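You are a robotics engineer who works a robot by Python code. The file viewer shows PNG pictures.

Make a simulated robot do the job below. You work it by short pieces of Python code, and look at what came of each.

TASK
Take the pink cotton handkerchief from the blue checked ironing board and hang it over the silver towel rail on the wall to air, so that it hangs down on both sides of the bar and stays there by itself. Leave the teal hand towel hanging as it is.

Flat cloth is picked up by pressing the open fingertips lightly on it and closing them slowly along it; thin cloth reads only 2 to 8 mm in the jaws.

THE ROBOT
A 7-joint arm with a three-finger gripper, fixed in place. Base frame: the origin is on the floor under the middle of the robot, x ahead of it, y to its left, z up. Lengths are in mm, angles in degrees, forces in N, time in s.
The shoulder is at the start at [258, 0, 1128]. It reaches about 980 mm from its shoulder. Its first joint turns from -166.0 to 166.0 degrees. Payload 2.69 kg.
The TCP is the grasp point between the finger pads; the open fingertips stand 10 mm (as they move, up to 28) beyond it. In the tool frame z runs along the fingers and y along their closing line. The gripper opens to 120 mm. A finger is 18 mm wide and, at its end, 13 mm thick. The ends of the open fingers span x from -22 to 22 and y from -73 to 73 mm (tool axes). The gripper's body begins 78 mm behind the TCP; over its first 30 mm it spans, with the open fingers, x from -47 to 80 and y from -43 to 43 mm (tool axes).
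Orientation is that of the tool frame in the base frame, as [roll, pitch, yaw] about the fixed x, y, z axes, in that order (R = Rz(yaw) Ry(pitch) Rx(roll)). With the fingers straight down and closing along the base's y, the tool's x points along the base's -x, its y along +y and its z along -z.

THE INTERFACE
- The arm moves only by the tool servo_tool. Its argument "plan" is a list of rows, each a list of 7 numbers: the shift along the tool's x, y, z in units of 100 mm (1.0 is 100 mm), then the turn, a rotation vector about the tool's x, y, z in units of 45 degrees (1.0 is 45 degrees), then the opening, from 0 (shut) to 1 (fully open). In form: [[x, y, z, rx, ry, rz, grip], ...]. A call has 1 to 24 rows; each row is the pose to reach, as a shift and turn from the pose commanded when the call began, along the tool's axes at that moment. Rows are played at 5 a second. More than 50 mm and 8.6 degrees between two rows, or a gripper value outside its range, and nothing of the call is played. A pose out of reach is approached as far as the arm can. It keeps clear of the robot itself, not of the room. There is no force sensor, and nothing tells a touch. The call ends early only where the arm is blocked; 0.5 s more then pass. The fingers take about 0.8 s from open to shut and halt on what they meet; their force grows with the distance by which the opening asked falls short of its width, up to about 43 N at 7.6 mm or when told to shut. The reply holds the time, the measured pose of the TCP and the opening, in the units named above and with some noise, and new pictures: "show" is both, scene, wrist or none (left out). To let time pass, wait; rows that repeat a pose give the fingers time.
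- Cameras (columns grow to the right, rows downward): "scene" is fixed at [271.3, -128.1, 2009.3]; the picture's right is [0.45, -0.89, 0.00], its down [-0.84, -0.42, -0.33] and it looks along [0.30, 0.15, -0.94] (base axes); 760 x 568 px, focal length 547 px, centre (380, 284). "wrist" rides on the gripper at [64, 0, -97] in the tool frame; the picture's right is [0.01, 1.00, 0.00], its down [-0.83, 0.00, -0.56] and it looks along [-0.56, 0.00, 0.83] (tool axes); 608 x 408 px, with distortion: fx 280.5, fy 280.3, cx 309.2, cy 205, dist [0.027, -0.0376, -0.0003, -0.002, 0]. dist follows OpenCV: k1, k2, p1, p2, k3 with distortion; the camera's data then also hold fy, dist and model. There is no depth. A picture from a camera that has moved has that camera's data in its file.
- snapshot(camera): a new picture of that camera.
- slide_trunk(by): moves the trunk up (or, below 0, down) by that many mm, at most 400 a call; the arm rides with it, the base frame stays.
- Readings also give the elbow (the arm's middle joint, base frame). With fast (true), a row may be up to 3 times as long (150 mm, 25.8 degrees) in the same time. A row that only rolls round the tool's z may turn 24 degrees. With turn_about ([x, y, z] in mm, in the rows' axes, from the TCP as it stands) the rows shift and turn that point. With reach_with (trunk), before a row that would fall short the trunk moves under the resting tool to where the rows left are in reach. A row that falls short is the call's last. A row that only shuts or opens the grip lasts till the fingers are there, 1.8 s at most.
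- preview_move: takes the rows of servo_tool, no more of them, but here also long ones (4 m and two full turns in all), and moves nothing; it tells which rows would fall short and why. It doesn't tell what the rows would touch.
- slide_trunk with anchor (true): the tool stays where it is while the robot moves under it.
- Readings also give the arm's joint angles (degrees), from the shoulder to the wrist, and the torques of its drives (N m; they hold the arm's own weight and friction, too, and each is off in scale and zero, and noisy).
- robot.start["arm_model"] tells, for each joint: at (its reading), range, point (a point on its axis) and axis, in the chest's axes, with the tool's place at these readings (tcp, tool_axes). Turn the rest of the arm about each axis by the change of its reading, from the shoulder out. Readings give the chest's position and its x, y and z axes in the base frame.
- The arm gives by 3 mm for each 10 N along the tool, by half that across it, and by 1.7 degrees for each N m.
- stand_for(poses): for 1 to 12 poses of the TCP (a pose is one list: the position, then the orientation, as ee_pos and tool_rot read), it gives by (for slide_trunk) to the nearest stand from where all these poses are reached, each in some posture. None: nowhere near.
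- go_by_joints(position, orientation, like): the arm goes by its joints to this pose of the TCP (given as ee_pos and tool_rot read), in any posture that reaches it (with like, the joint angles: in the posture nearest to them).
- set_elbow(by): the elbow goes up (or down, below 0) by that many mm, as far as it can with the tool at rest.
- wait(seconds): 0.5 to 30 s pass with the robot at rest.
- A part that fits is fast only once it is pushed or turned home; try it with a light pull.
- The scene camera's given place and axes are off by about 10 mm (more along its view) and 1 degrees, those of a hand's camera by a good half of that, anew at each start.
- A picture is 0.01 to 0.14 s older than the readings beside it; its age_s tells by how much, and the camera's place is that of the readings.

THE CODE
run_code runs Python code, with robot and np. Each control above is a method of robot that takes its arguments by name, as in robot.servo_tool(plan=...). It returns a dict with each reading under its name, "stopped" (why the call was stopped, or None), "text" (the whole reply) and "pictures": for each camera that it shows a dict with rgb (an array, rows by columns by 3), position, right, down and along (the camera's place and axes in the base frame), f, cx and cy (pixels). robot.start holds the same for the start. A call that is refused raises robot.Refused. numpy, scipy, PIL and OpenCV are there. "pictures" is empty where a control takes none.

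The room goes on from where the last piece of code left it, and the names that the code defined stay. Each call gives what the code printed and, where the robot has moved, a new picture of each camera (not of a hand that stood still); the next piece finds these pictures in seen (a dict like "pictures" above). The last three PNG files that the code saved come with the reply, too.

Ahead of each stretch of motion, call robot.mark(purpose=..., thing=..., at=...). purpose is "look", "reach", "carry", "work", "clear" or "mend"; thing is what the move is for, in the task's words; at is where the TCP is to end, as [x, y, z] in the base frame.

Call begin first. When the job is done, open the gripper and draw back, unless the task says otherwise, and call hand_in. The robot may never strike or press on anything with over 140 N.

Request:
begin()

```text
The code runs in /workdir/runs/start0.
time: 0.0
ee_pos: [482.3, 164.8, 1387.5]
tool_rot: [-180.0, 0.0, -179.9]
opening: 119.8
joint angles: [-17.7, -14.4, 13.3, 92.6, 3.3, 101.5, 31.2]
joint torques: [0.29, -4.59, 0.69, -8.51, -0.02, 0.02, 0.12]
elbow: [197.4, -7.3, 1517.3]
trunk travel left (down, up): [-425.0, 161.0]
chest position: [258.5, 1.0, 1127.6]
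chest axes: [[1.0, 0.0004, -0.0005], [-0.0004, 1.0, -0.0004], [0.0005, 0.0004, 1.0]]
at 0 s; pictures: scene, wrist
```

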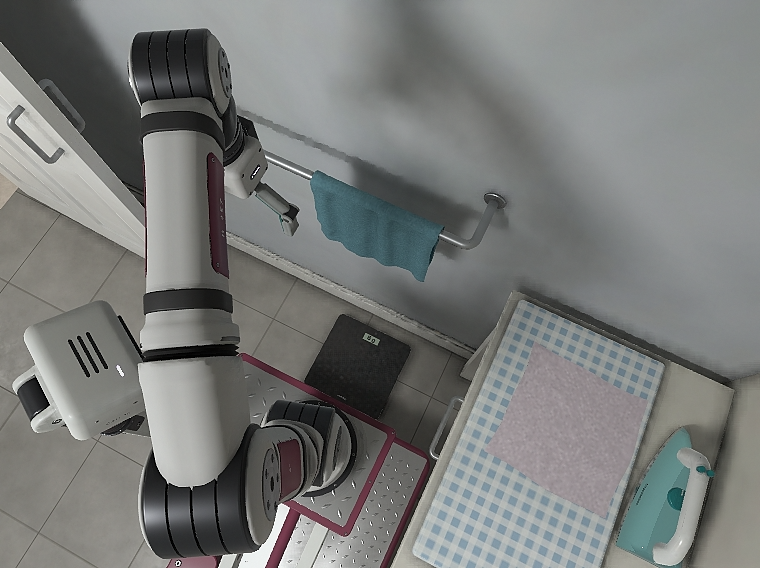

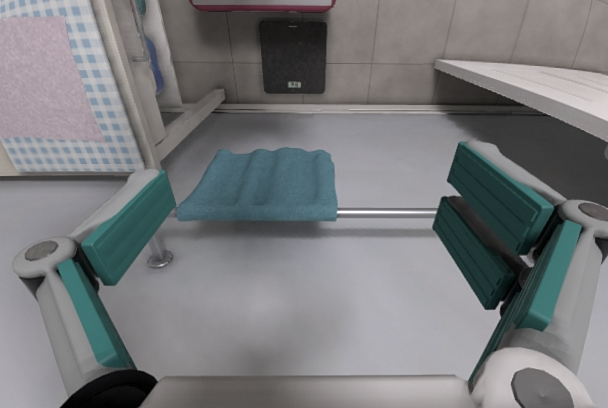

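```python
import numpy as np, cv2
from PIL import Image
st=robot.start
print({k:v for k,v in st.items() if k not in('pictures','text')})
for k,p in st['pictures'].items():
    print(k,{a:b for a,b in p.items() if a!='rgb'})
P0=st['pictures']
Image.fromarray(P0['scene']['rgb']).resize((1520,1136),Image.LANCZOS).save('s0.png')
Image.fromarray(P0['wrist']['rgb']).resize((1824,1224),Image.LANCZOS).save('w0.png')
```

```text
{'stopped': None, 'time': 0.0, 'ee_pos': [482.3, 164.8, 1387.5], 'tool_rot': [-180.0, 0.0, -179.9], 'opening': 119.8, 'joint angles': [-17.7, -14.4, 13.3, 92.6, 3.3, 101.5, 31.2], 'joint torques': [0.29, -4.59, 0.69, -8.51, -0.02, 0.02, 0.12], 'elbow': [197.4, -7.3, 1517.3], 'trunk travel left (down, up)': [-425.0, 161.0], 'chest position': [258.5, 1.0, 1127.6], 'chest axes': [[1.0, 0.0004, -0.0005], [-0.0004, 1.0, -0.0004], [0.0005, 0.0004, 1.0]], 'arm_model': {'at': [-17.74, -14.38, 13.31, 92.61, 3.27, 101.45, 31.18], 'range': [[-164.0, 164.0], [-84.0, 118.0], [-147.0, 147.0], [2.0, 147.0], [-164.0, 164.0], [-115.0, 115.0], [-172.0, 172.0]], 'point': [[-0.5, -0.4, -156.4], [-0.6, -0.4, 1.4], [-28.5, -9.4, 115.3], [-61.7, -10.7, 390.6], [23.9, 43.9, 450.3], [221.9, 164.4, 497.1], [221.9, 164.3, 427.1]], 'axis': [[0.0005, 0.0004, -1.0], [-0.3046, 0.9525, 0.0002], [-0.237, -0.076, 0.9685], [-0.5088, 0.859, -0.0571], [0.8376, 0.5092, 0.1979], [-0.5193, 0.8546, -0.0011], [0.0, -0.0013, -1.0]], 'slides': [False, False, False, False, False, False, False], 'tcp': [222.0, 164.0, 261.7], 'tool_axes': [[-1.0, -0.0019, 0.0], [-0.0019, 1.0, -0.0013], [0.0, -0.0013, -1.0]]}}
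scene {'position': array([ 271.3, -128.1, 2009.3]), 'right': array([ 0.4465, -0.8948,  0.    ]), 'down': array([-0.8442, -0.4213, -0.3313]), 'along': array([ 0.2964,  0.1479, -0.9435]), 'f': 546.8, 'cx': 380.0, 'cy': 284.0, 'age_s': 0.136}
wrist {'position': array([ 418.7,  164.6, 1483.7]), 'right': array([-0.0075,  1.    , -0.0021]), 'down': array([0.8312, 0.0074, 0.5558]), 'along': array([ 0.5558,  0.0023, -0.8313]), 'f': 280.5, 'cx': 309.2, 'cy': 205.0, 'fy': 280.3, 'dist': array([ 0.027 , -0.0376, -0.0003, -0.002 ,  0.    ]), 'model': 'radial', 'age_s': 0.12}
at 0 s; pictures: s0.png, w0.png
```

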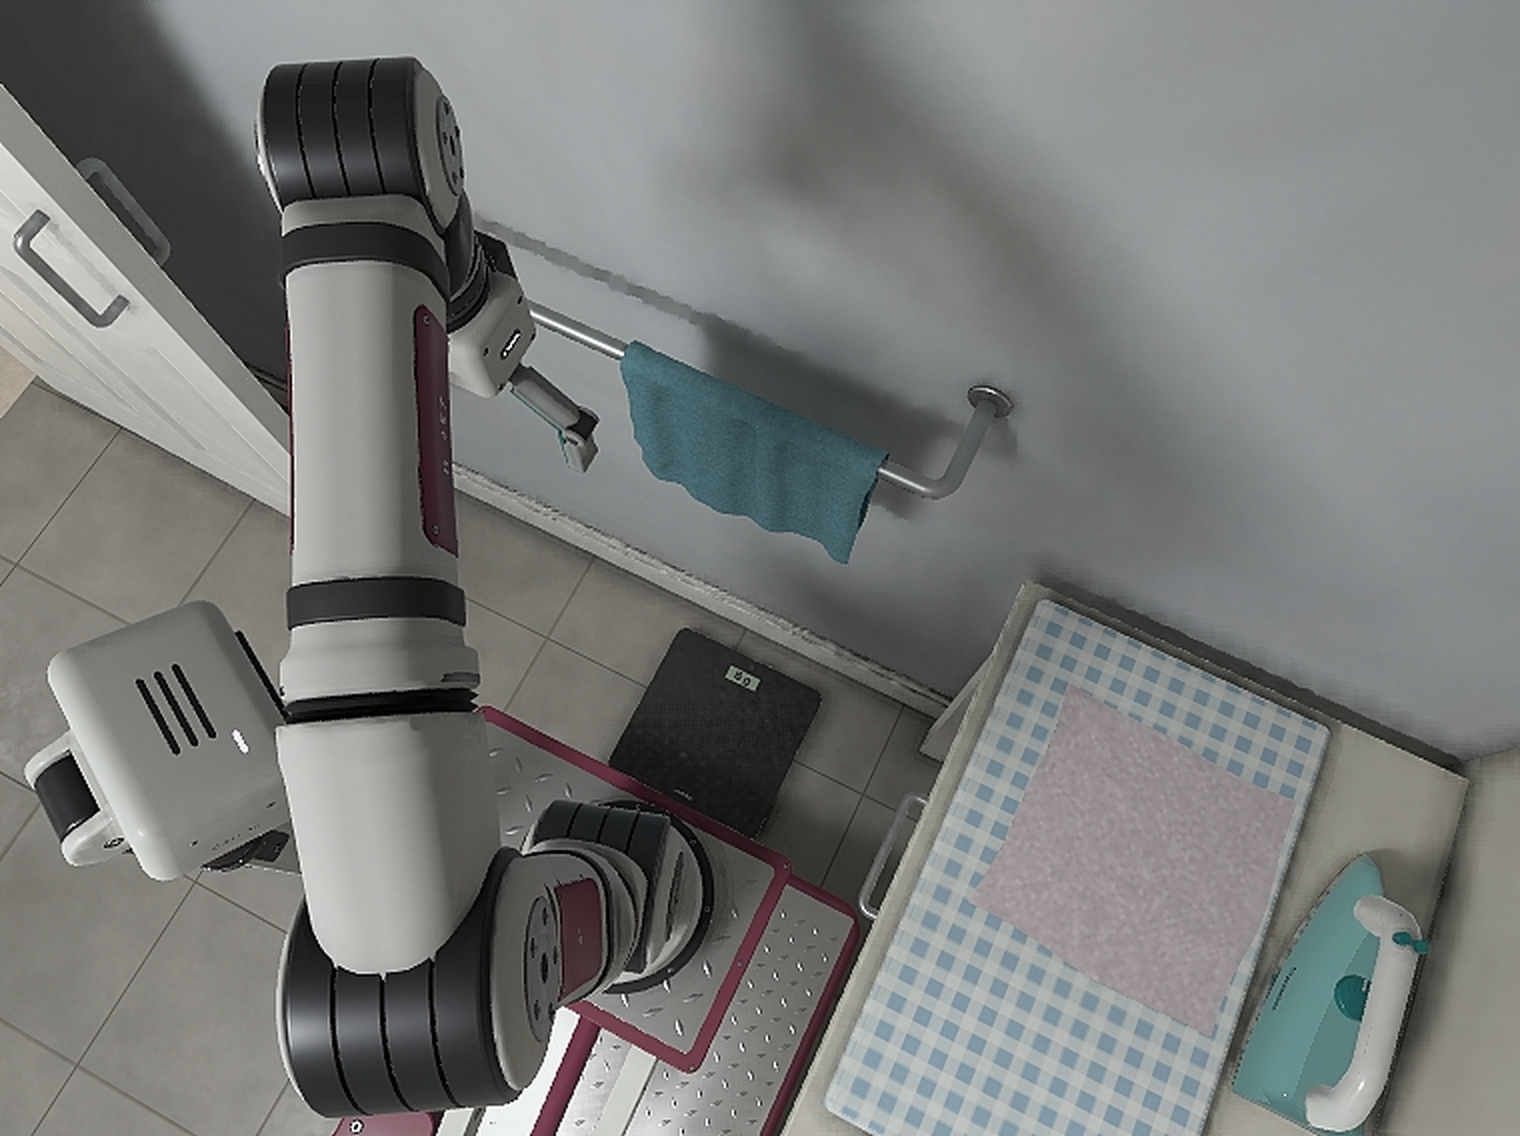

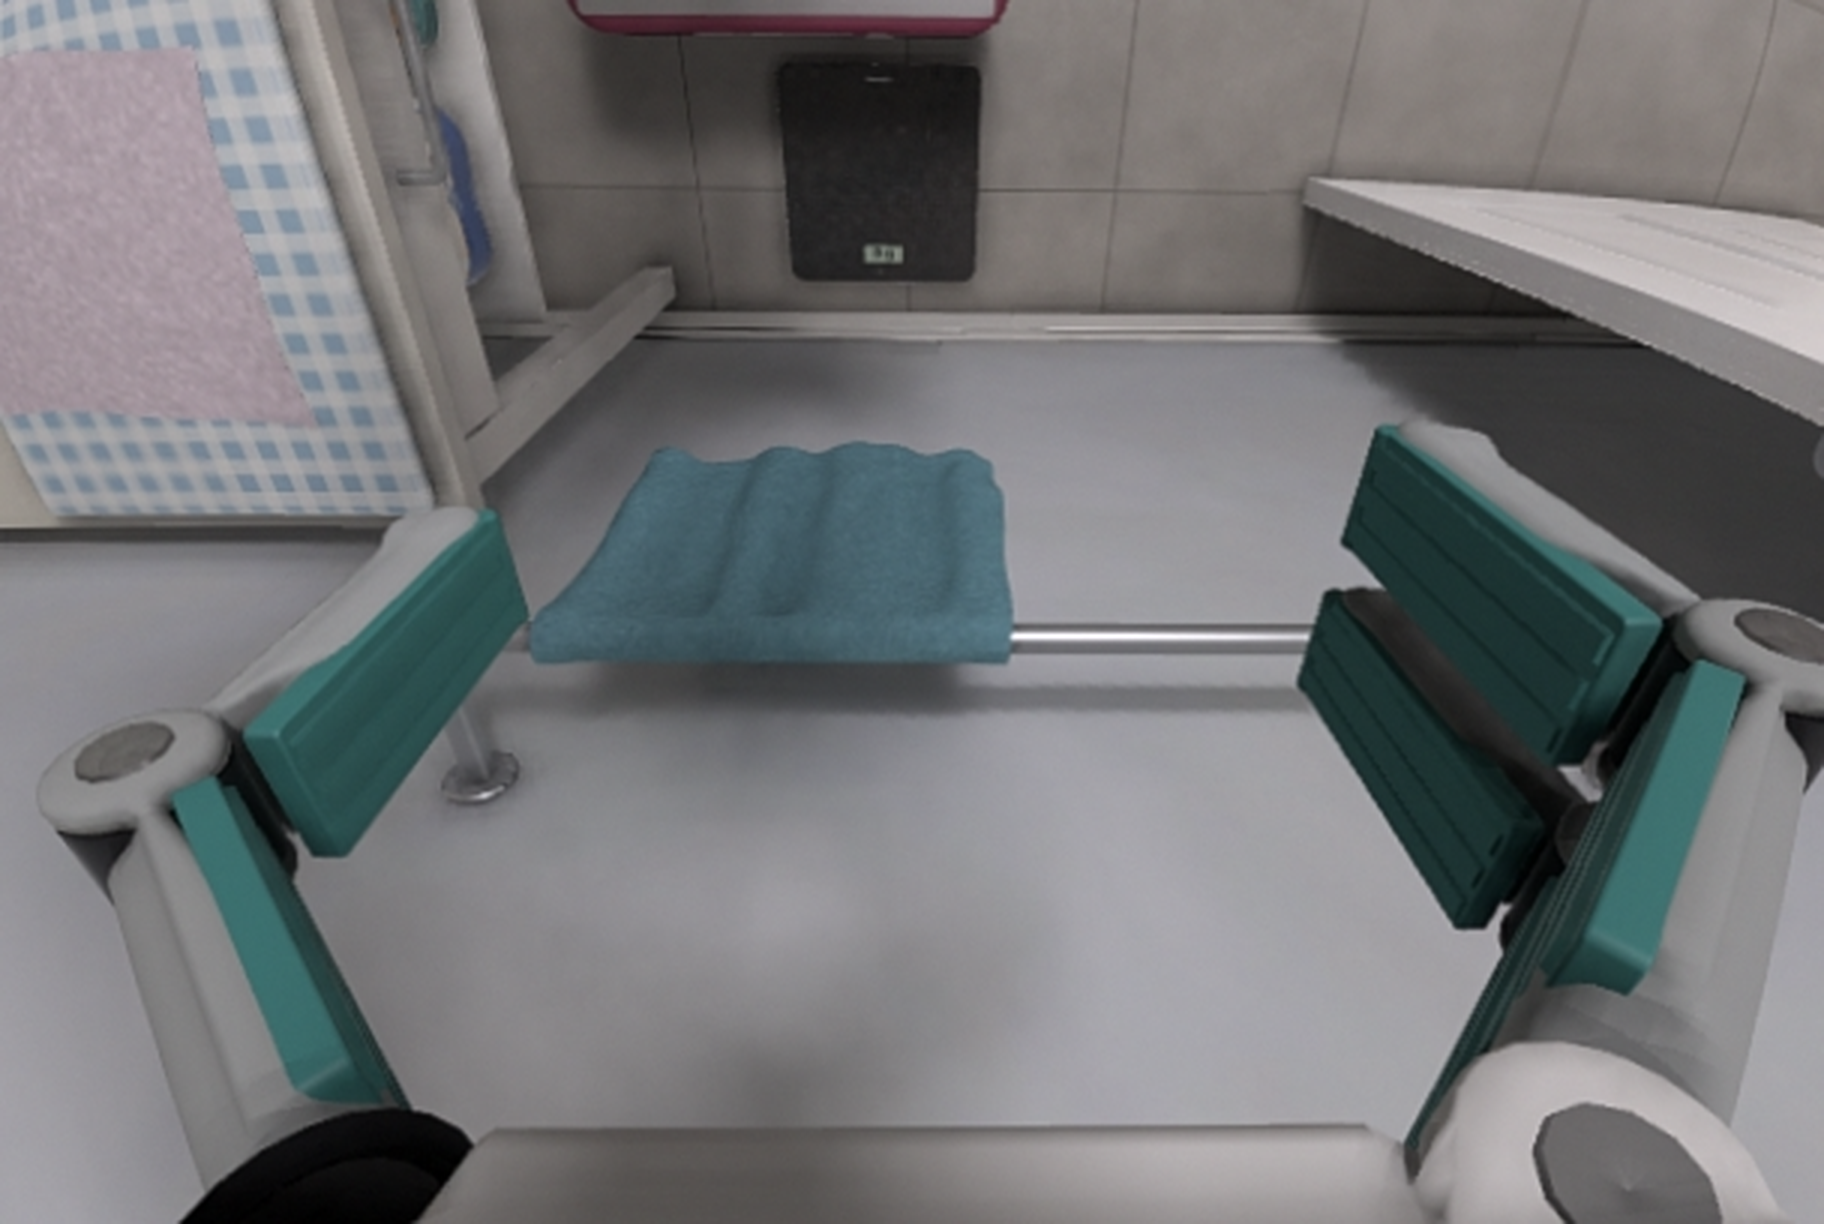

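```python
def ray(p,u,v):
    if 'dist' in p:
        K=np.array([[p['f'],0,p['cx']],[0,p['fy'],p['cy']],[0,0,1.]])
        n=cv2.undistortPoints(np.array([[[u,v]]],float),K,np.array(p['dist']))[0,0]
    else: n=((u-p['cx'])/p['f'],(v-p['cy'])/p['f'])
    d=np.array(p['along'])+n[0]*np.array(p['right'])+n[1]*np.array(p['down'])
    return np.array(p['position'],float),d/np.linalg.norm(d)
def tri(*rs):
    A=np.zeros((3,3));b=np.zeros(3)
    for o,d in rs:
        M=np.eye(3)-np.outer(d,d);A+=M;b+=M@o
    X=np.linalg.solve(A,b)
    return X.round(1),[round(float(np.linalg.norm(np.cross(X-o,d))),1) for o,d in rs]
def onz(p,u,v,z):
    o,d=ray(p,u,v);return (o+d*(z-o[2])/d[2]).round(1)
def onax(p,u,v,ax,z):
    o,d=ray(p,u,v);return (o+d*(z-o[ax])/d[ax]).round(1)
def proj(p,X):
    X=np.atleast_2d(np.array(X,float))-np.array(p['position'])
    c=np.stack([X@np.array(p['right']),X@np.array(p['down']),X@np.array(p['along'])],1)
    K=np.array([[p['f'],0,p['cx']],[0,p.get('fy',p['f']),p['cy']],[0,0,1.]])
    return cv2.projectPoints(c,np.zeros(3),np.zeros(3),K,np.array(p.get('dist',np.zeros(5))))[0][:,0]
S,W=P0['scene'],P0['wrist']
def T(a,b): return tri(ray(S,a[0]/2-.25,a[1]/2-.25),ray(W,b[0]/3-.33,b[1]/3-.33))
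for n,a,b in [('flange',(990,401),(480,778)),('towel left on bar',(626,353),(1011,638)),('towel right on bar',(884,468),(532,638)),
 ('hk far near corner',(1070,684),(317,427)),('hk near corner',(972,900),(195,49)),('scale disp',(742,679),(883,254)),('board corner',(1041,600),(434,514)),('board corner2',(1332,725),(50,515)),('towel low right',(846,562),(660,450)),('towel low left',(655,477),(985,458))]:
    print(n,T(a,b))
def crop(p,box,s,name):
    Image.fromarray(p['rgb']).crop(box).resize(((box[2]-box[0])*s,(box[3]-box[1])*s),Image.BICUBIC).save(name)
crop(S,(440,270,760,568),4,'a.png');crop(S,(220,90,540,310),4,'b.png')
```

```text
flange (array([ 790.4, -104.4, 1112.6]), [2.5, 2.5])
towel left on bar (array([ 678.7,  212.2, 1122.7]), [5.0, 5.0])
towel right on bar (array([ 683.9,  -45.3, 1115.6]), [2.7, 2.7])
hk far near corner (array([ 662.3, -303.5,  864. ]), [0.5, 0.5])
hk near corner (array([ 412.5, -297.3,  855.2]), [0.9, 0.9])
scale disp (array([659.5,  98.3, 169.4]), [4.8, 4.8])
board corner (array([ 739.3, -241.3,  857.5]), [0.7, 0.7])
board corner2 (array([ 742.8, -568.5,  860.8]), [2.3, 2.3])
towel low right (array([667.2, -33.3, 896.3]), [1.6, 1.6])
towel low left (array([677.2, 208.2, 870.6]), [3.0, 3.0])
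at 0 s; pictures: a.png, b.png
```

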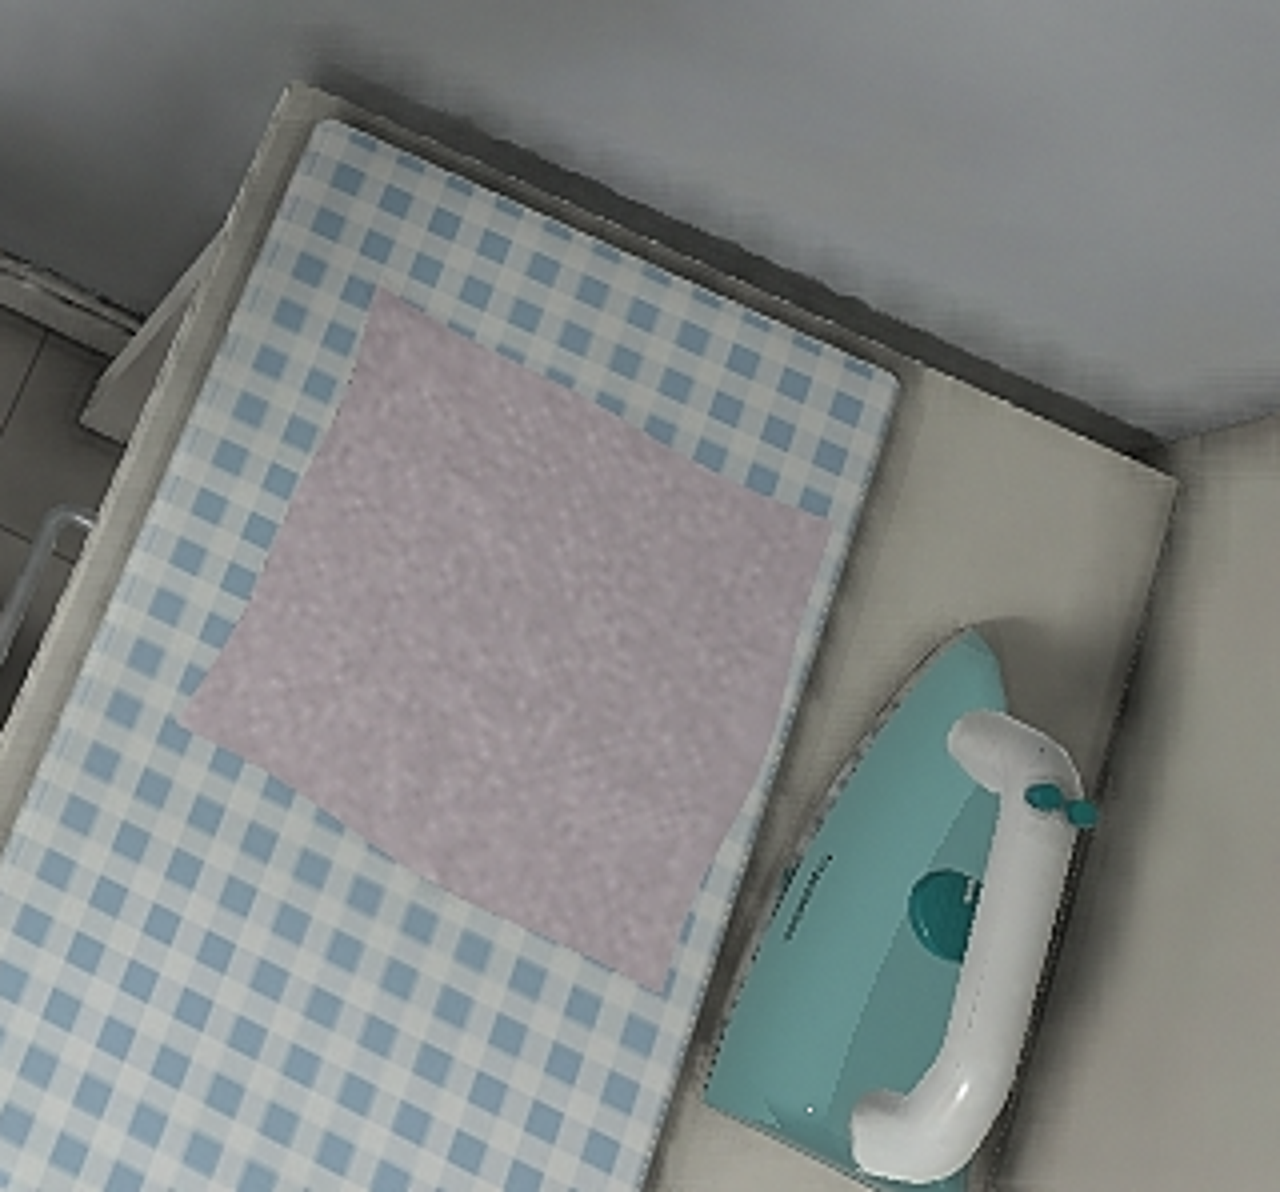

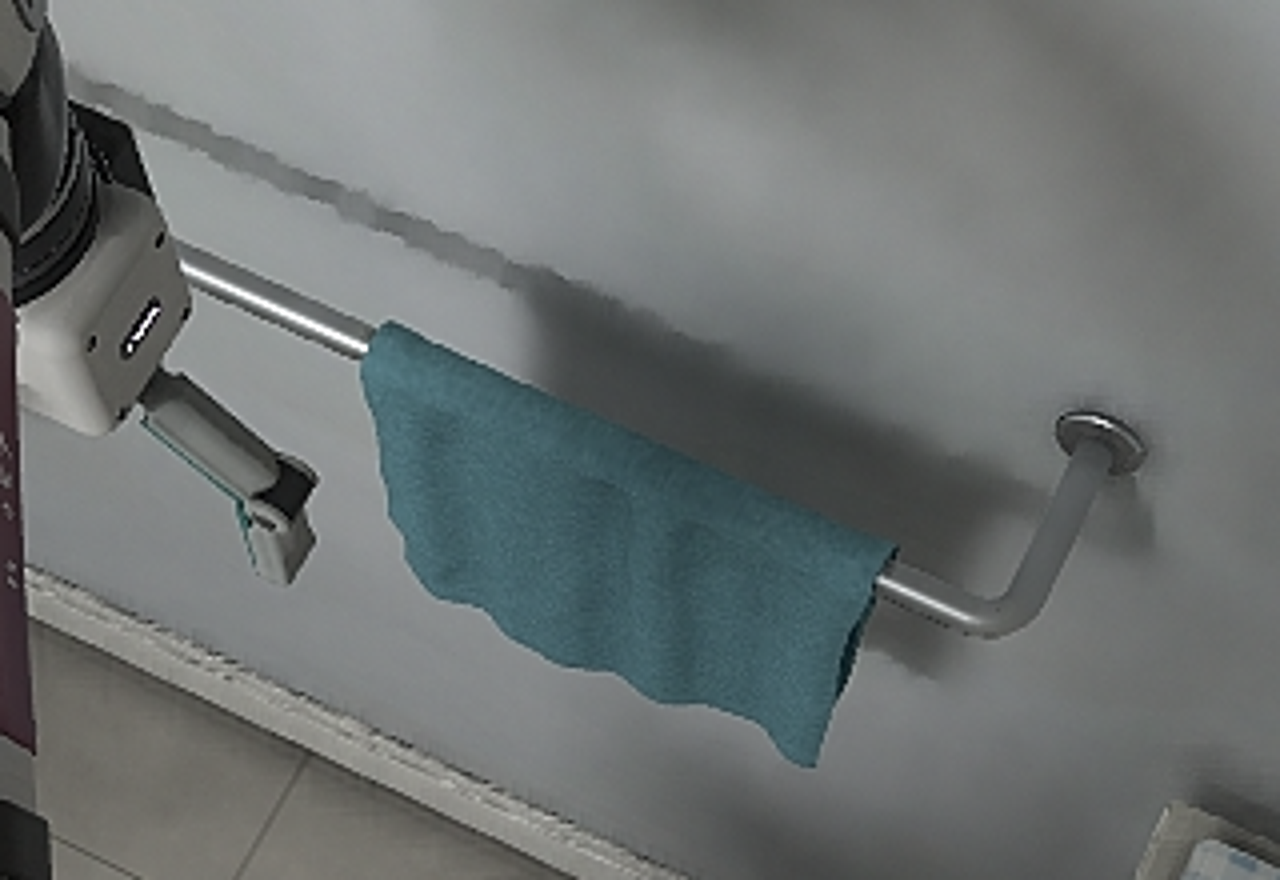

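```python
from scipy.spatial.transform import Rotation as Rot, Slerp
for n,(u,v) in dict(farL=(378,287),farR=(831,518),nearR=(658,997),nearL=(181,716),nearmid=(415,868),irontip=(972,628),ironback=(705,1100)).items():
    print(n,onz(S,440+u/4-.375,270+v/4-.375,859))
def RPY(a): return Rot.from_euler('xyz',a,degrees=True)
cmd=dict(p=np.array(st['ee_pos']),R=RPY(st['tool_rot']),g=1.0)
def rows_for(poses):
    R0=cmd['R'];p0=cmd['p']
    return [[*map(float,R0.inv().apply(np.array(p)-p0)/100),*map(float,(R0.inv()*R).as_rotvec(degrees=True)/45),float(g)] for p,R,g in poses]
def show(r):
    print({k:r[k] for k in('stopped','time','ee_pos','tool_rot','opening','joint angles','joint torques','elbow') if k in r})
def play(poses,**k):
    r=robot.servo_tool(plan=rows_for(poses),**k)
    cmd.update(p=np.array(poses[-1][0],float),R=poses[-1][1],g=poses[-1][2]);show(r);return r
def ease(n,a=0.25):
    t=(np.arange(n)+.5)/n; v=np.minimum(1,np.minimum(t,1-t)/a)+.08; s=np.cumsum(v);return s/s[-1]
def bez(ps,s):
    ps=[np.array(p,float) for p in ps]
    while len(ps)>1: ps=[a*(1-s)+b*s for a,b in zip(ps,ps[1:])]
    return ps[0]
def path(ctrl,R1,g1,n,p0=None,R0=None,g0=None):
    p0=cmd['p'] if p0 is None else p0;R0=cmd['R'] if R0 is None else R0;g0=cmd['g'] if g0 is None else g0
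    ss=np.linspace(0,1,300);pp=np.array([bez([p0]+list(ctrl),s) for s in ss]);L=np.r_[0,np.cumsum(np.linalg.norm(np.diff(pp,axis=0),axis=1))]
    sl=Slerp([0,1],Rot.concatenate([R0,R1]))
    return [(np.array([np.interp(s*L[-1],L,pp[:,i]) for i in range(3)]),sl(min(s,1)),g0+(g1-g0)*s) for s in ease(n)]
def steps(ps):
    q=[(cmd['p'],cmd['R'],0)]+list(ps)
    return max(np.linalg.norm(a[0]-b[0]) for a,b in zip(q,q[1:])),max(np.degrees((a[1].inv()*b[1]).magnitude()) for a,b in zip(q,q[1:]))
Rg=Rot.from_matrix(np.array([[0,1,0],[1,0,0],[0,0,-1.]]).T)
print(Rg.as_euler('xyz',degrees=True))
ps=path([(520,-200,1330),(440,-425,1200),(440,-425,1040)],Rg,0.42,22)
print(steps(ps))
print(robot.preview_move(plan=rows_for(ps))['text'])
```

```text
farL [ 663.7 -302.7  859. ]
farR [ 653.9 -557.6  859. ]
nearR [ 395.  -551.7  859. ]
nearL [ 412.3 -294.1  859. ]
nearmid [ 397.5 -425.4  859. ]
irontip [ 632.4 -638.8  859. ]
ironback [ 361.8 -586.5  859. ]
[180.   0.  90.]
(np.float64(43.3938140652421), np.float64(5.3157926102503135))
every row is in reach
at 0 s; pictures: scene, wrist
```

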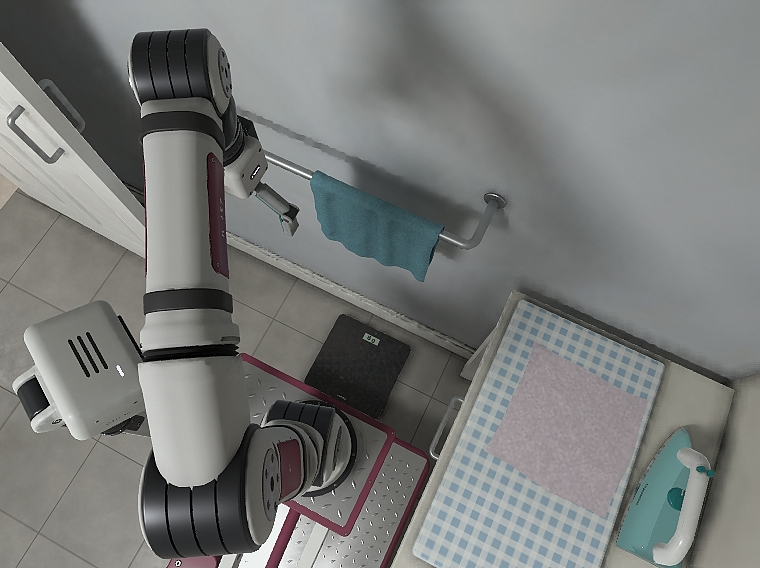

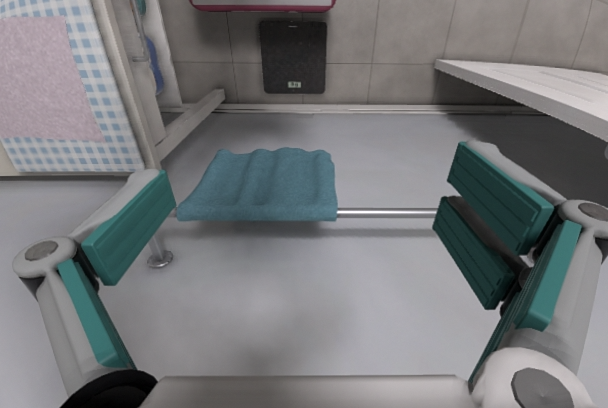

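```python
robot.mark(purpose="reach",thing="pink cotton handkerchief",at=[435,-425,886])
ps=path([(520,-200,1330),(435,-425,1200),(435,-425,1010)],Rg,0.42,22)
print(steps(ps))
r1=play(ps)
```

```text
(np.float64(44.82605235066963), np.float64(5.3157926102503135))
{'stopped': None, 'time': 5.9, 'ee_pos': [432.7, -426.5, 1013.6], 'tool_rot': [180.0, 0.1, 90.1], 'opening': 50.3, 'joint angles': [32.5, 30.1, -45.1, 112.8, 28.4, 48.5, -3.2], 'joint torques': [0.1, -15.9, -2.56, -6.98, -0.13, 0.11, 0.16], 'elbow': [426.2, -141.3, 1454.5]}
at 6 s; pictures: scene, wrist
```

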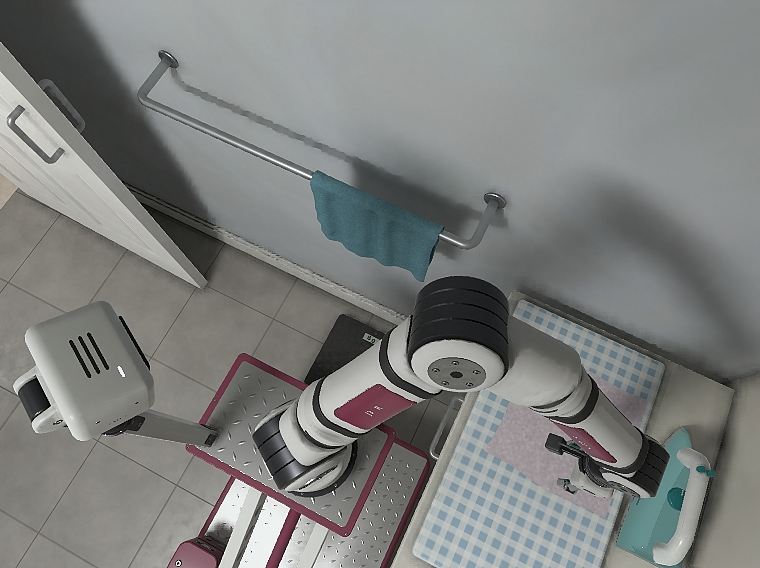

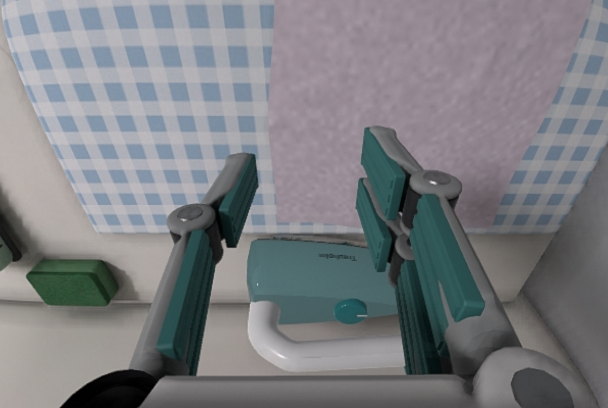

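```python
P1=dict(seen)
W1=P1['wrist'];S1=P1['scene']
print({a:b for a,b in W1.items() if a!='rgb'})
for i in range(3):
    r=robot.snapshot(camera='wrist');print(r['text'][:300])
Image.fromarray(W1['rgb']).resize((1824,1224),Image.LANCZOS).save('w1.png')
crop(S1,(110,30,430,270),4,'b.png')
def ortho(p,z,x0,x1,y0,y1,s=2):
    xs=np.arange(x1,x0,-1/s);ys=np.arange(y1,y0,-1/s)
    X,Y=np.meshgrid(xs,ys,indexing='ij')
    uv=proj(p,np.stack([X.ravel(),Y.ravel(),np.full(X.size,z)],1)).reshape(*X.shape,2).astype(np.float32)
    return cv2.remap(p['rgb'],uv[...,0],uv[...,1],cv2.INTER_CUBIC)
Image.fromarray(np.hstack([ortho(p,859,200,780,-620,-220,1.5) for p in (S,W,W1)])).save('a.png')
```

```text
{'position': array([ 431.6, -361.9, 1108.2]), 'right': array([1.0e+00, 4.2e-03, 3.0e-04]), 'down': array([ 0.0034, -0.8301,  0.5578]), 'along': array([ 0.0025, -0.5577, -0.83  ]), 'f': 280.5, 'cx': 309.2, 'cy': 205.0, 'fy': 280.3, 'dist': array([ 0.027 , -0.0376, -0.0003, -0.002 ,  0.    ]), 'model': 'radial', 'age_s': 0.14}
taken
taken
taken
at 6 s; pictures: w1.png, b.png, a.png
```

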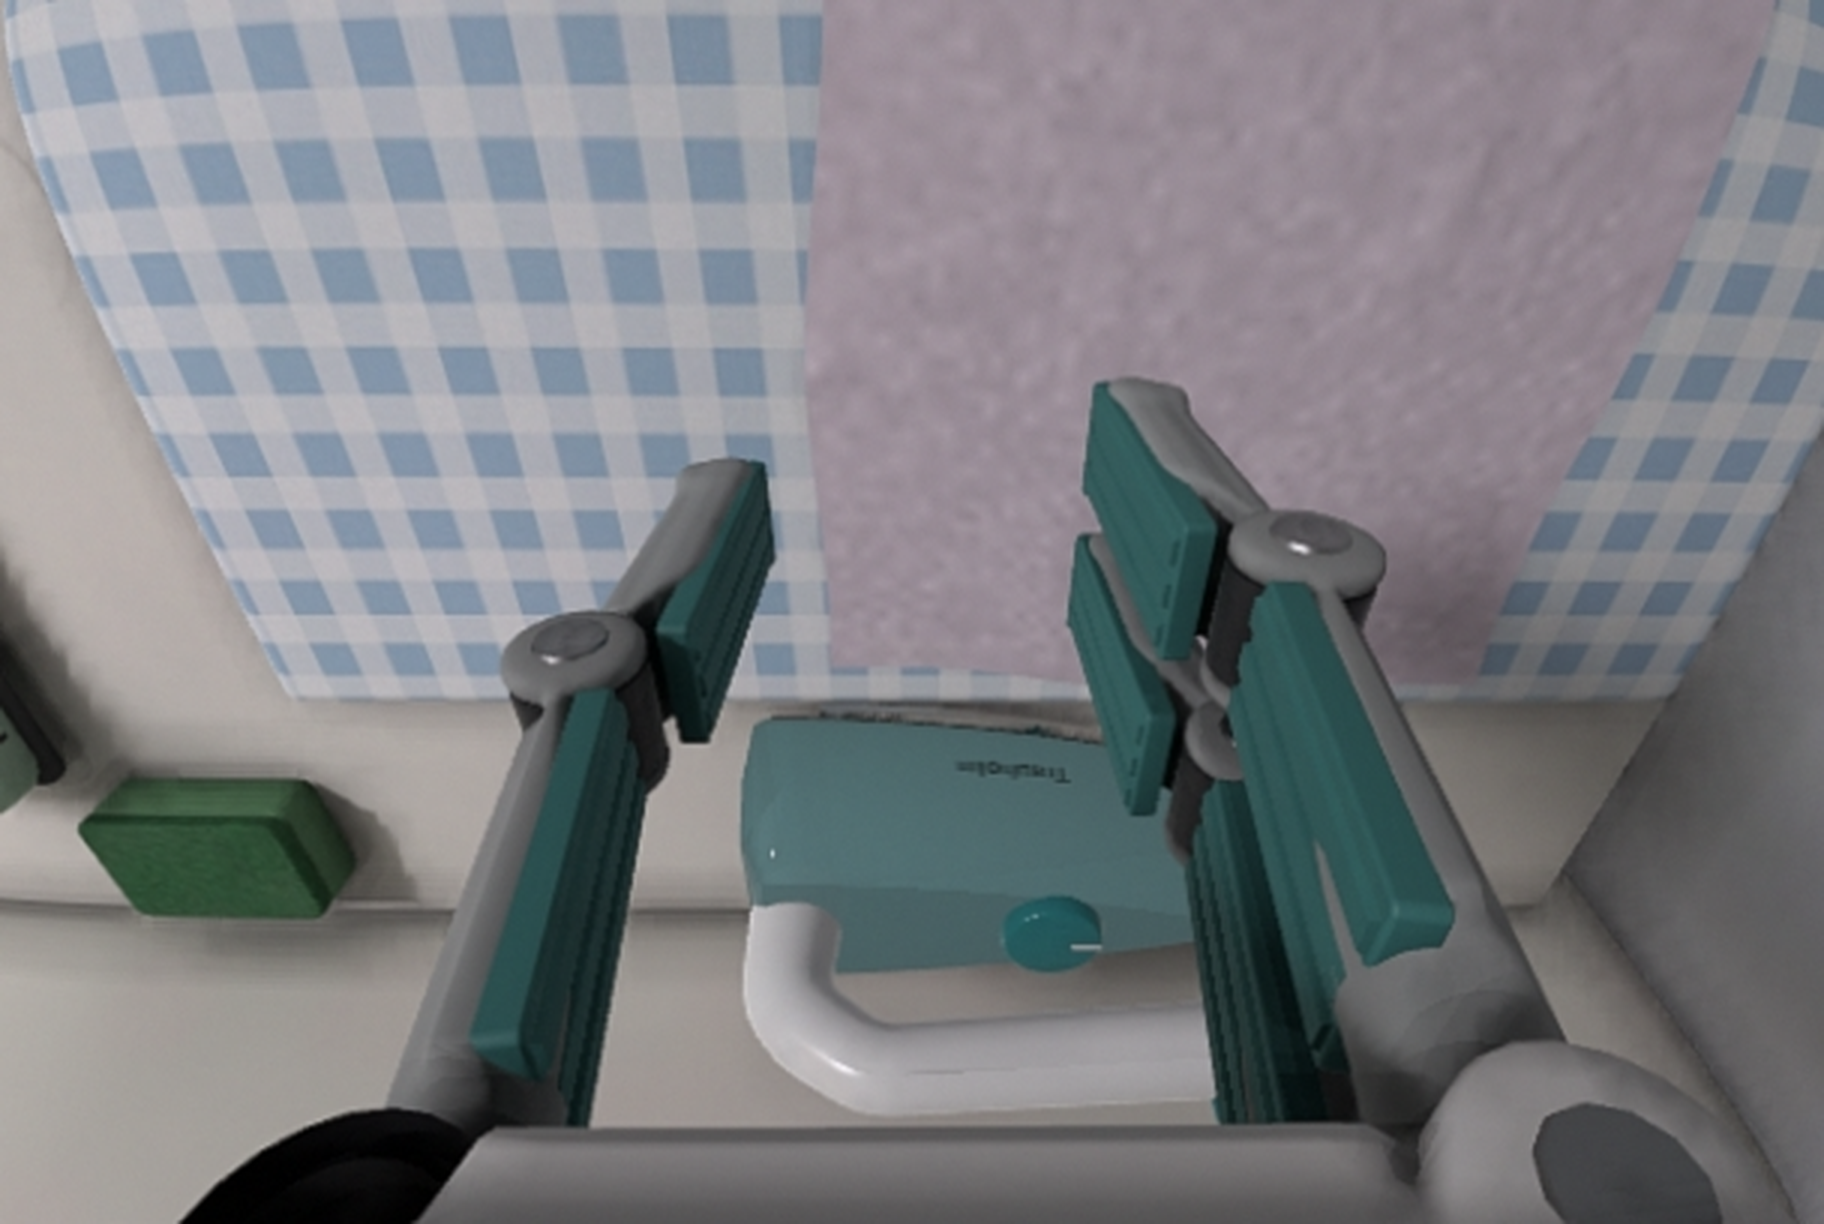

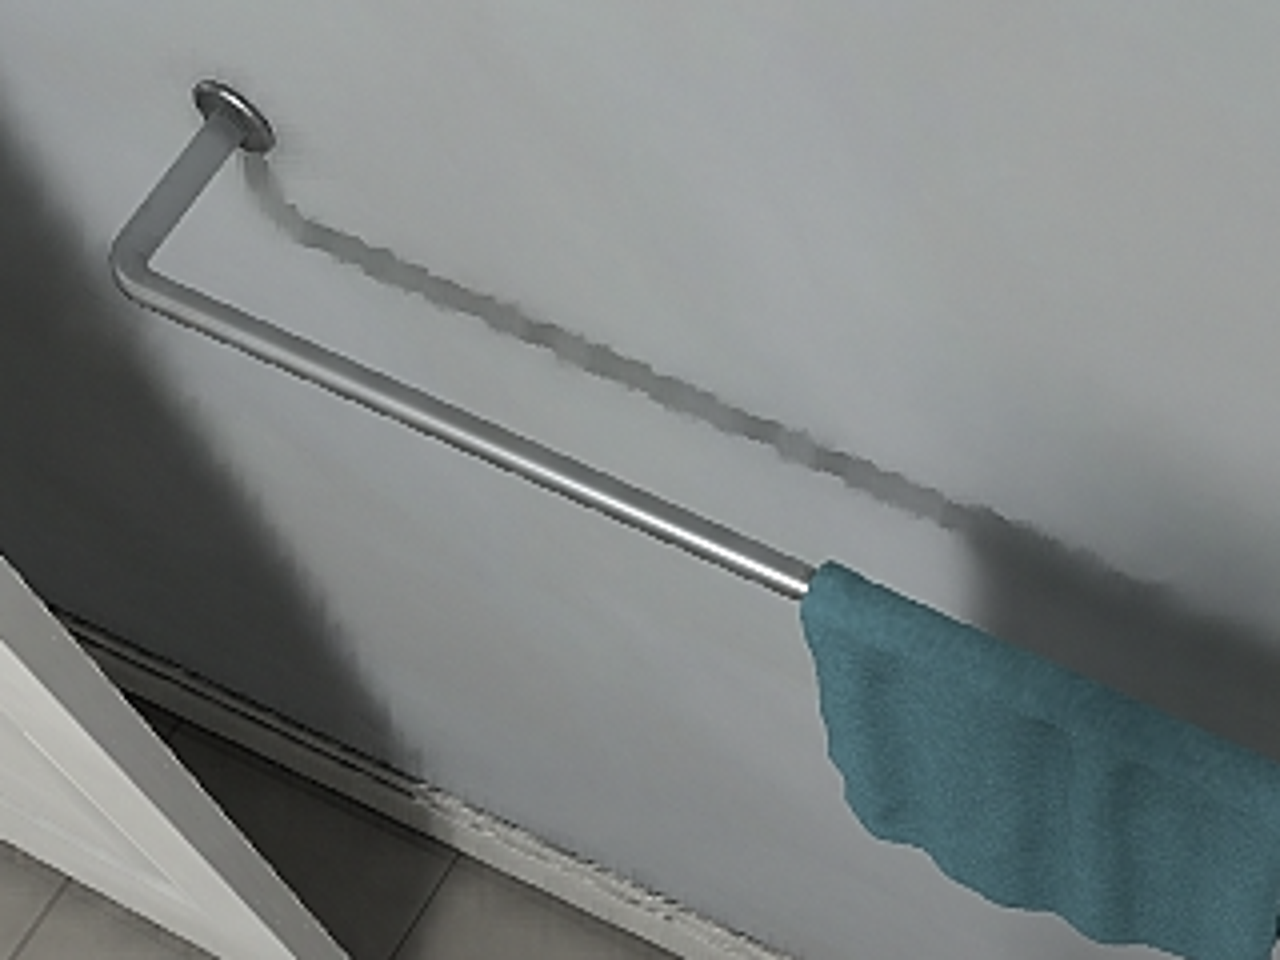

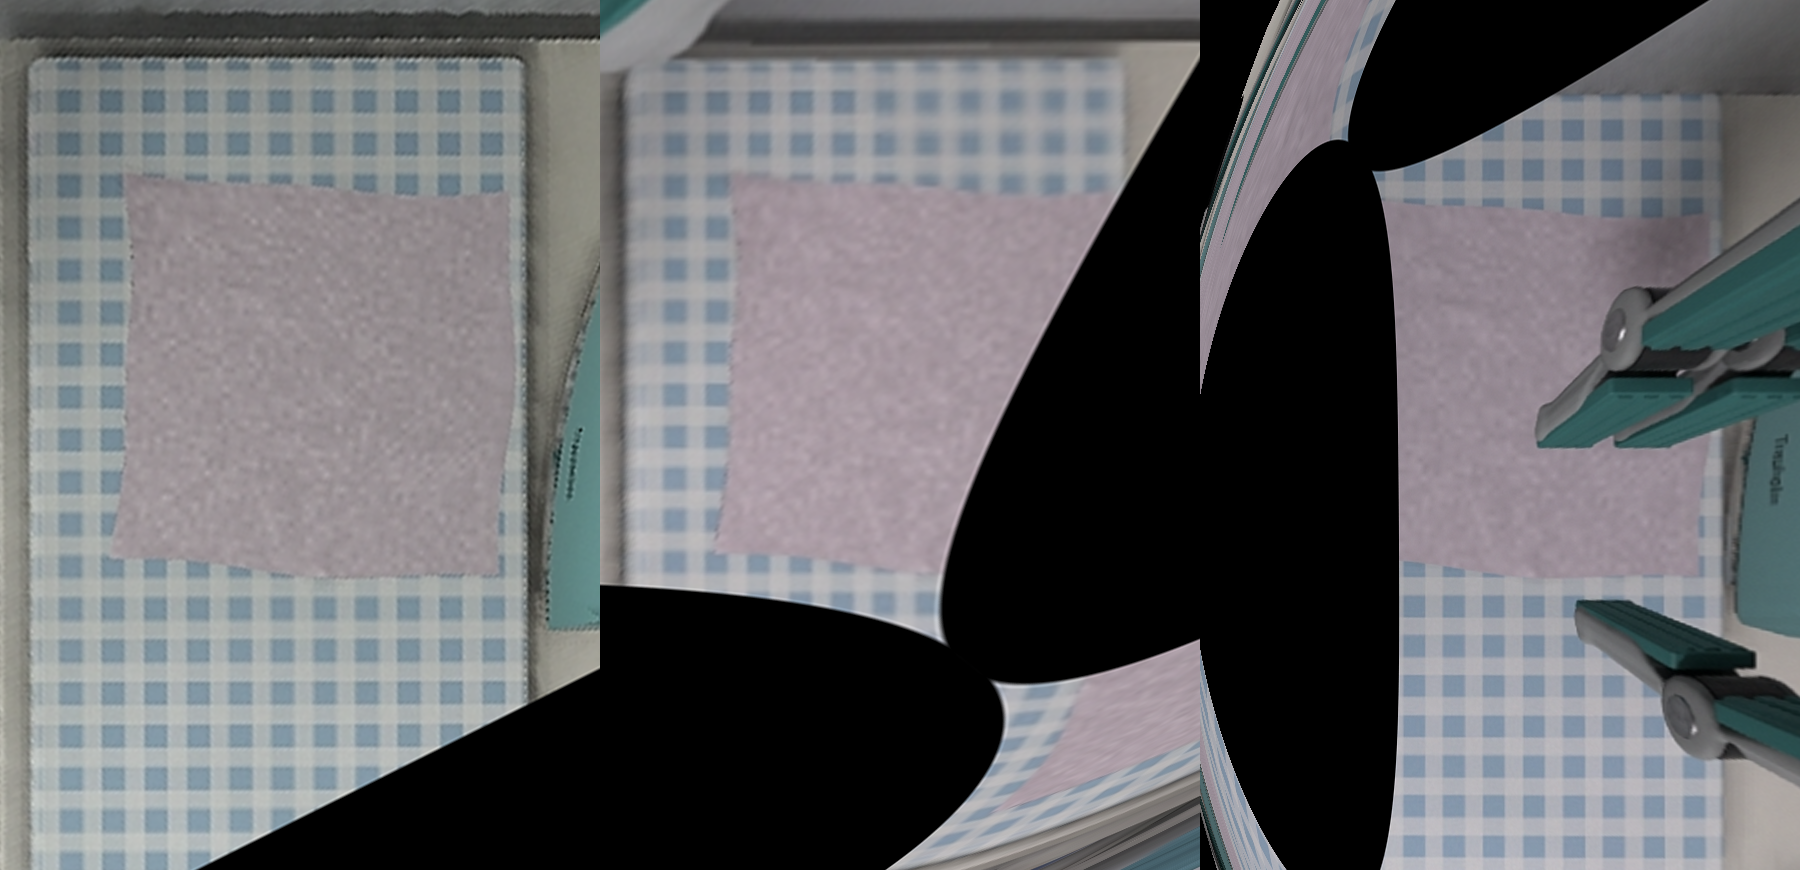

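```python
from scipy import ndimage as ndi
from scipy.optimize import least_squares
def blobs(p,z,x0=200,x1=780,y0=-620,y1=-220,s=2):
    o=ortho(p,z,x0,x1,y0,y1,s).astype(float)
    xs=np.arange(x1,x0,-1/s);ys=np.arange(y1,y0,-1/s)
    X,Y=np.meshgrid(xs,ys,indexing='ij')
    D=np.stack([X,Y,np.full(X.shape,z)],-1)-p['position']
    a=D@p['along'];ok=(a>0)&(np.abs(D@p['right']/a)<1.05)&(np.abs(D@p['down']/a)<.7)&(o.sum(2)>30)
    b=ndi.gaussian_filter((o[...,2]-o[...,0])/(o[...,2]+o[...,0]+1),2)
    hi=ndi.maximum_filter(b,41);lo=ndi.minimum_filter(b,41)
    m=(b>lo+0.62*(hi-lo))&(hi-lo>.08)&ok&(o[...,2]>o[...,1])
    lab,n=ndi.label(m);out=[]
    good=ndi.binary_erosion(ok&(o[...,0]-o[...,1]<6)&(o.sum(2)>300),iterations=5)
    for i,sl in enumerate(ndi.find_objects(lab)):
        mm=lab[sl]==i+1;h,w=mm.shape
        if 21<=h<=33 and 21<=w<=33 and abs(h-w)<=3 and mm.mean()>.75 and good[sl][mm].all():
            out.append([X[sl][mm].mean(),Y[sl][mm].mean(),z])
    return np.array(out)
B=[blobs(S,859),blobs(W,859),blobs(W1,843)]
import matplotlib;matplotlib.use('Agg');import matplotlib.pyplot as plt
plt.figure(figsize=(8,10))
for b,c in zip(B,'rgb'): plt.plot(-b[:,1],b[:,0],c+'.');print(len(b))
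plt.axis('equal');plt.grid();plt.savefig('a.png')
```

```text
Traceback (most recent call last):
  File "code6", line 20, in <module>
    import matplotlib;matplotlib.use('Agg');import matplotlib.pyplot as plt
    ^^^^^^^^^^^^^^^^^
ModuleNotFoundError: No module named 'matplotlib'
at 6 s; pictures: none, as the robot has not moved
```

```python
im=np.full((1160,800,3),255,np.uint8)
for b,c in zip(B,[(255,0,0),(0,160,0),(0,0,255)]):
    print(len(b))
    for x,y,z in b: cv2.circle(im,(int((-220-y)*2),int((780-x)*2)),3,c,-1)
Image.fromarray(im).save('a.png')
```

```text
90
36
37
at 6 s; pictures: a.png
```

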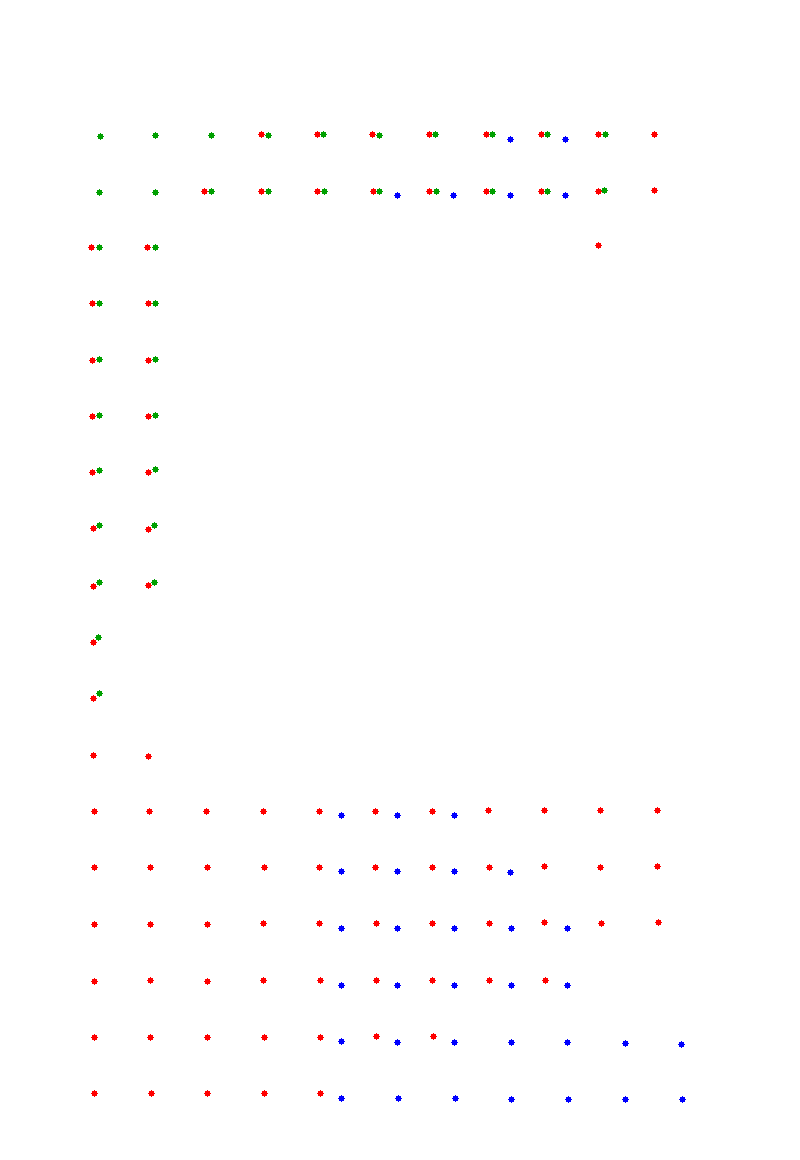

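```python
def idx(b,x0,y0,per): return np.stack([np.round((b[:,0]-x0)/per),np.round((b[:,1]-y0)/per)],1)
obs=[]
for p,b,(x0,y0,per) in zip((S,W,W1),B,[(374.5,-548.5,28.15),(376,-550.5,28.1),(372.5,-560.5,28.2)]):
    I=idx(b,x0,y0,per);print(np.abs(b[:,:2]-I*per-[x0,y0]).max(0))
    obs.append((p,I,proj(p,b),'dist' in p))
def adj(p,e):
    A=np.stack([p['right'],p['down'],p['along']],1)
    u,_,vt=np.linalg.svd(A);A=u@vt
    A2=A@Rot.from_rotvec(e[3:],degrees=True).as_matrix()
    q=dict(p);q.update(position=p['position']+A@e[:3],right=A2[:,0],down=A2[:,1],along=A2[:,2]);return q
def fit(obs):
    nw=sum(o[3] for o in obs)
    def res(v):
        x0,y0,z,px,py,th=v[:6];es=v[6:12];ew=v[12:18];out=[es/[6,6,10,.6,.6,.6],ew/[3.5,3.5,5,.4,.4,.4]];k=18
        c,s=np.cos(th),np.sin(th)
        for p,I,uv,w in obs:
            X=np.stack([x0+c*I[:,0]*px-s*I[:,1]*py,y0+s*I[:,0]*px+c*I[:,1]*py,np.full(len(I),z)],1)
            if w: q=adj(adj(p,ew),v[k:k+6]);out.append(v[k:k+6]/[1,1,1,.1,.1,.1]);k+=6
            else: q=adj(p,es)
            out.append(((proj(q,X)-uv)/.4).ravel())
        return np.concatenate(out)
    f=least_squares(res,np.r_[374,-555,845,28.3,28.3,0,np.zeros(12+6*nw)],x_scale='jac')
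    sd=np.sqrt(np.diag(np.linalg.inv(f.jac.T@f.jac)))
    print(f.cost*2/len(f.fun));print(f.x[:18].round(2));print(sd[:18].round(2));return f.x
np.set_printoptions(suppress=True,linewidth=150)
v=fit(obs);es=v[6:12];ew=v[12:18]
# fingertip in tool frame
def toolcam(e=np.zeros(6)):
    R=RPY(st['tool_rot']).inv();q=dict(W)
    q.update(position=R.apply(W['position']-st['ee_pos']),right=R.apply(W['right']),down=R.apply(W['down']),along=R.apply(W['along']));return adj(q,e)
for e in (np.zeros(6),ew):
    C=toolcam(e);print(C['position'])
    for n,(u,vv),x in [('open L',(497,511),9),('open R',(1376,427),22),('50 L',(764,463),9),('50 L back',(775,556),-9),('50 R',(1095,383),22),('50 R b',(1085,490),4),('50 R2',(1077,537),-4),('50 R2b',(1068,622),-22)]:
        print(n,onax(C,u/3-.33,vv/3-.33,0,x))
```

```text
[1.08089261 1.50133657]
[1.51016442 0.78330551]
[1.93484848 1.18685714]
0.07373321762666926
[ 375.1  -562.09  840.89   28.57   28.58    0.     -2.01    4.09    4.62   -0.04    0.46    0.01    2.02    1.33   -0.63    0.22    0.22    0.13]
[2.7  2.82 4.92 0.14 0.14 0.01 3.26 3.72 4.94 0.16 0.18 0.29 2.06 2.59 3.94 0.13 0.18 0.25]
[ 63.6002522   -0.08899681 -96.2       ]
open L [  9.  -61.   11.5]
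open R [22.  60.2 12.4]
50 L [  9.  -26.3  29.1]
50 L back [ -9.  -26.5  30.8]
50 R [22.  25.2 30. ]
50 R b [ 4.  25.7 30.5]
50 R2 [-4.  25.  29.1]
50 R2b [-22.   25.4  30.1]
[ 62.85496412   1.94016584 -97.45492699]
open L [  9.  -58.1  10.1]
open R [22.  62.2 10.2]
50 L [  9.  -23.5  27.5]
50 L back [ -9.  -23.8  29.5]
50 R [22.  27.6 28. ]
50 R b [ 4.  28.2 28.8]
50 R2 [-4.  27.5 27.5]
50 R2b [-22.   28.   28.7]
at 6 s; pictures: none, as the robot has not moved
```

```python
pp=[]
for i in range(6):
    r=robot.snapshot(camera='wrist');pp.append(r['pictures']['wrist']['position'])
print(np.array(pp),r.keys())
print(S1['position'],S['position'])
tips=[((497,511),(9,-60,10)),((1376,427),(22,60,10)),((764,463),(9,-25.2,27.6)),((1095,383),(22,25.2,27.6)),((1077,537),(-4,25.2,27.6))]
def fit(obs):
    nw=sum(o[3] for o in obs)
    def res(v):
        x0,y0,z,px,py,th=v[:6];es=v[6:12];ew=v[12:18];out=[es/[6,6,10,.6,.6,.6],ew/[3.5,3.5,5,.4,.4,.4]];k=18
        c,s=np.cos(th),np.sin(th)
        for p,I,uv,w in obs:
            X=np.stack([x0+c*I[:,0]*px-s*I[:,1]*py,y0+s*I[:,0]*px+c*I[:,1]*py,np.full(len(I),z)],1)
            if w: q=adj(adj(p,ew),v[k:k+6]);out.append(v[k:k+6]/[1,1,1,.1,.1,.1]);k+=6
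            else: q=adj(p,es)
            out.append(((proj(q,X)-uv)/.2).ravel())
        C=toolcam(ew)
        out.append(((proj(C,[t[1] for t in tips])-(np.array([t[0] for t in tips])/3-.33))/2.5).ravel())
        return np.concatenate(out)
    f=least_squares(res,np.r_[374,-555,845,28.3,28.3,0,np.zeros(12+6*nw)],x_scale='jac')
    sd=np.sqrt(np.diag(np.linalg.inv(f.jac.T@f.jac)))
    print(f.cost*2/len(f.fun));print(f.x[:18].round(2));print(sd[:18].round(2));return f.x
v=fit(obs);es=v[6:12];ew=v[12:18];zb=v[2]
Sa=adj(S,es);Wa=adj(W,ew);W1a=adj(W1,ew)
for n,(u,vv) in dict(farL=(378,287),farR=(831,518),nearR=(658,997),nearL=(181,716),nearmid=(415,868)).items():
    print(n,onz(Sa,440+u/4-.375,270+vv/4-.375,zb+1))
for u,vv in [(824,5),(812,200),(806,330),(812,440),(833,665)]: print(onz(W1a,u/3-.33,vv/3-.33,zb+1))
def T(a,b): return tri(ray(Sa,a[0]/2-.25,a[1]/2-.25),ray(Wa,b[0]/3-.33,b[1]/3-.33))
for n,a,b in [('flange',(990,401),(480,778)),('towel left on bar',(622,352),(1011,638)),('towel right on bar',(884,468),(532,638))]: print(n,T(a,b))
for n,(u,vv) in dict(flangeL=(234,116),bend=(125,275),b1=(200,312),b2=(800,583)).items(): print(n,onz(Sa,110+u/4-.375,30+vv/4-.375,1108))
```

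```text
[[ 431.6 -361.9 1108.2]
 [ 431.6 -361.9 1108.2]
 [ 431.6 -361.9 1108.2]
 [ 431.6 -361.9 1108.2]
 [ 431.6 -361.9 1108.2]
 [ 431.6 -361.9 1108.2]] dict_keys(['stopped', 'text', 'taken', 'pictures'])
[ 271.3 -128.1 2009.3] [ 271.3 -128.1 2009.3]
0.26408302343428247
[ 373.04 -561.61  841.37   28.5    28.51   -0.     -2.99    6.19    7.04   -0.02    0.55    0.13    0.19    1.33   -0.29    0.24    0.15    0.27]
[1.34 1.48 1.94 0.08 0.08 0.   2.02 2.16 2.44 0.1  0.1  0.16 0.51 0.58 1.21 0.09 0.11 0.15]
farL [ 665.8 -314.3  842.4]
farR [ 655.1 -572.2  842.4]
nearR [ 393.4 -564.4  842.4]
nearL [ 412.  -304.   842.4]
nearmid [ 396.5 -436.6  842.4]
[ 406.6 -352.6  842.4]
[ 400.1 -397.8  842.4]
[ 395.4 -434.1  842.4]
[ 394.5 -469.9  842.4]
[ 395.7 -563.7  842.4]
flange (array([ 795.8, -111.5, 1099.8]), [0.7, 0.7])
towel left on bar (array([ 683.4,  212.6, 1109.4]), [0.9, 0.9])
towel right on bar (array([ 688.9,  -51.7, 1101.1]), [0.1, 0.1])
flangeL [ 792.9  599.4 1108. ]
bend [ 688.3  593.3 1108. ]
b1 [ 686.5  548.5 1108. ]
b2 [ 684.7  216.1 1108. ]
at 6 s; pictures: none, as the robot has not moved
```

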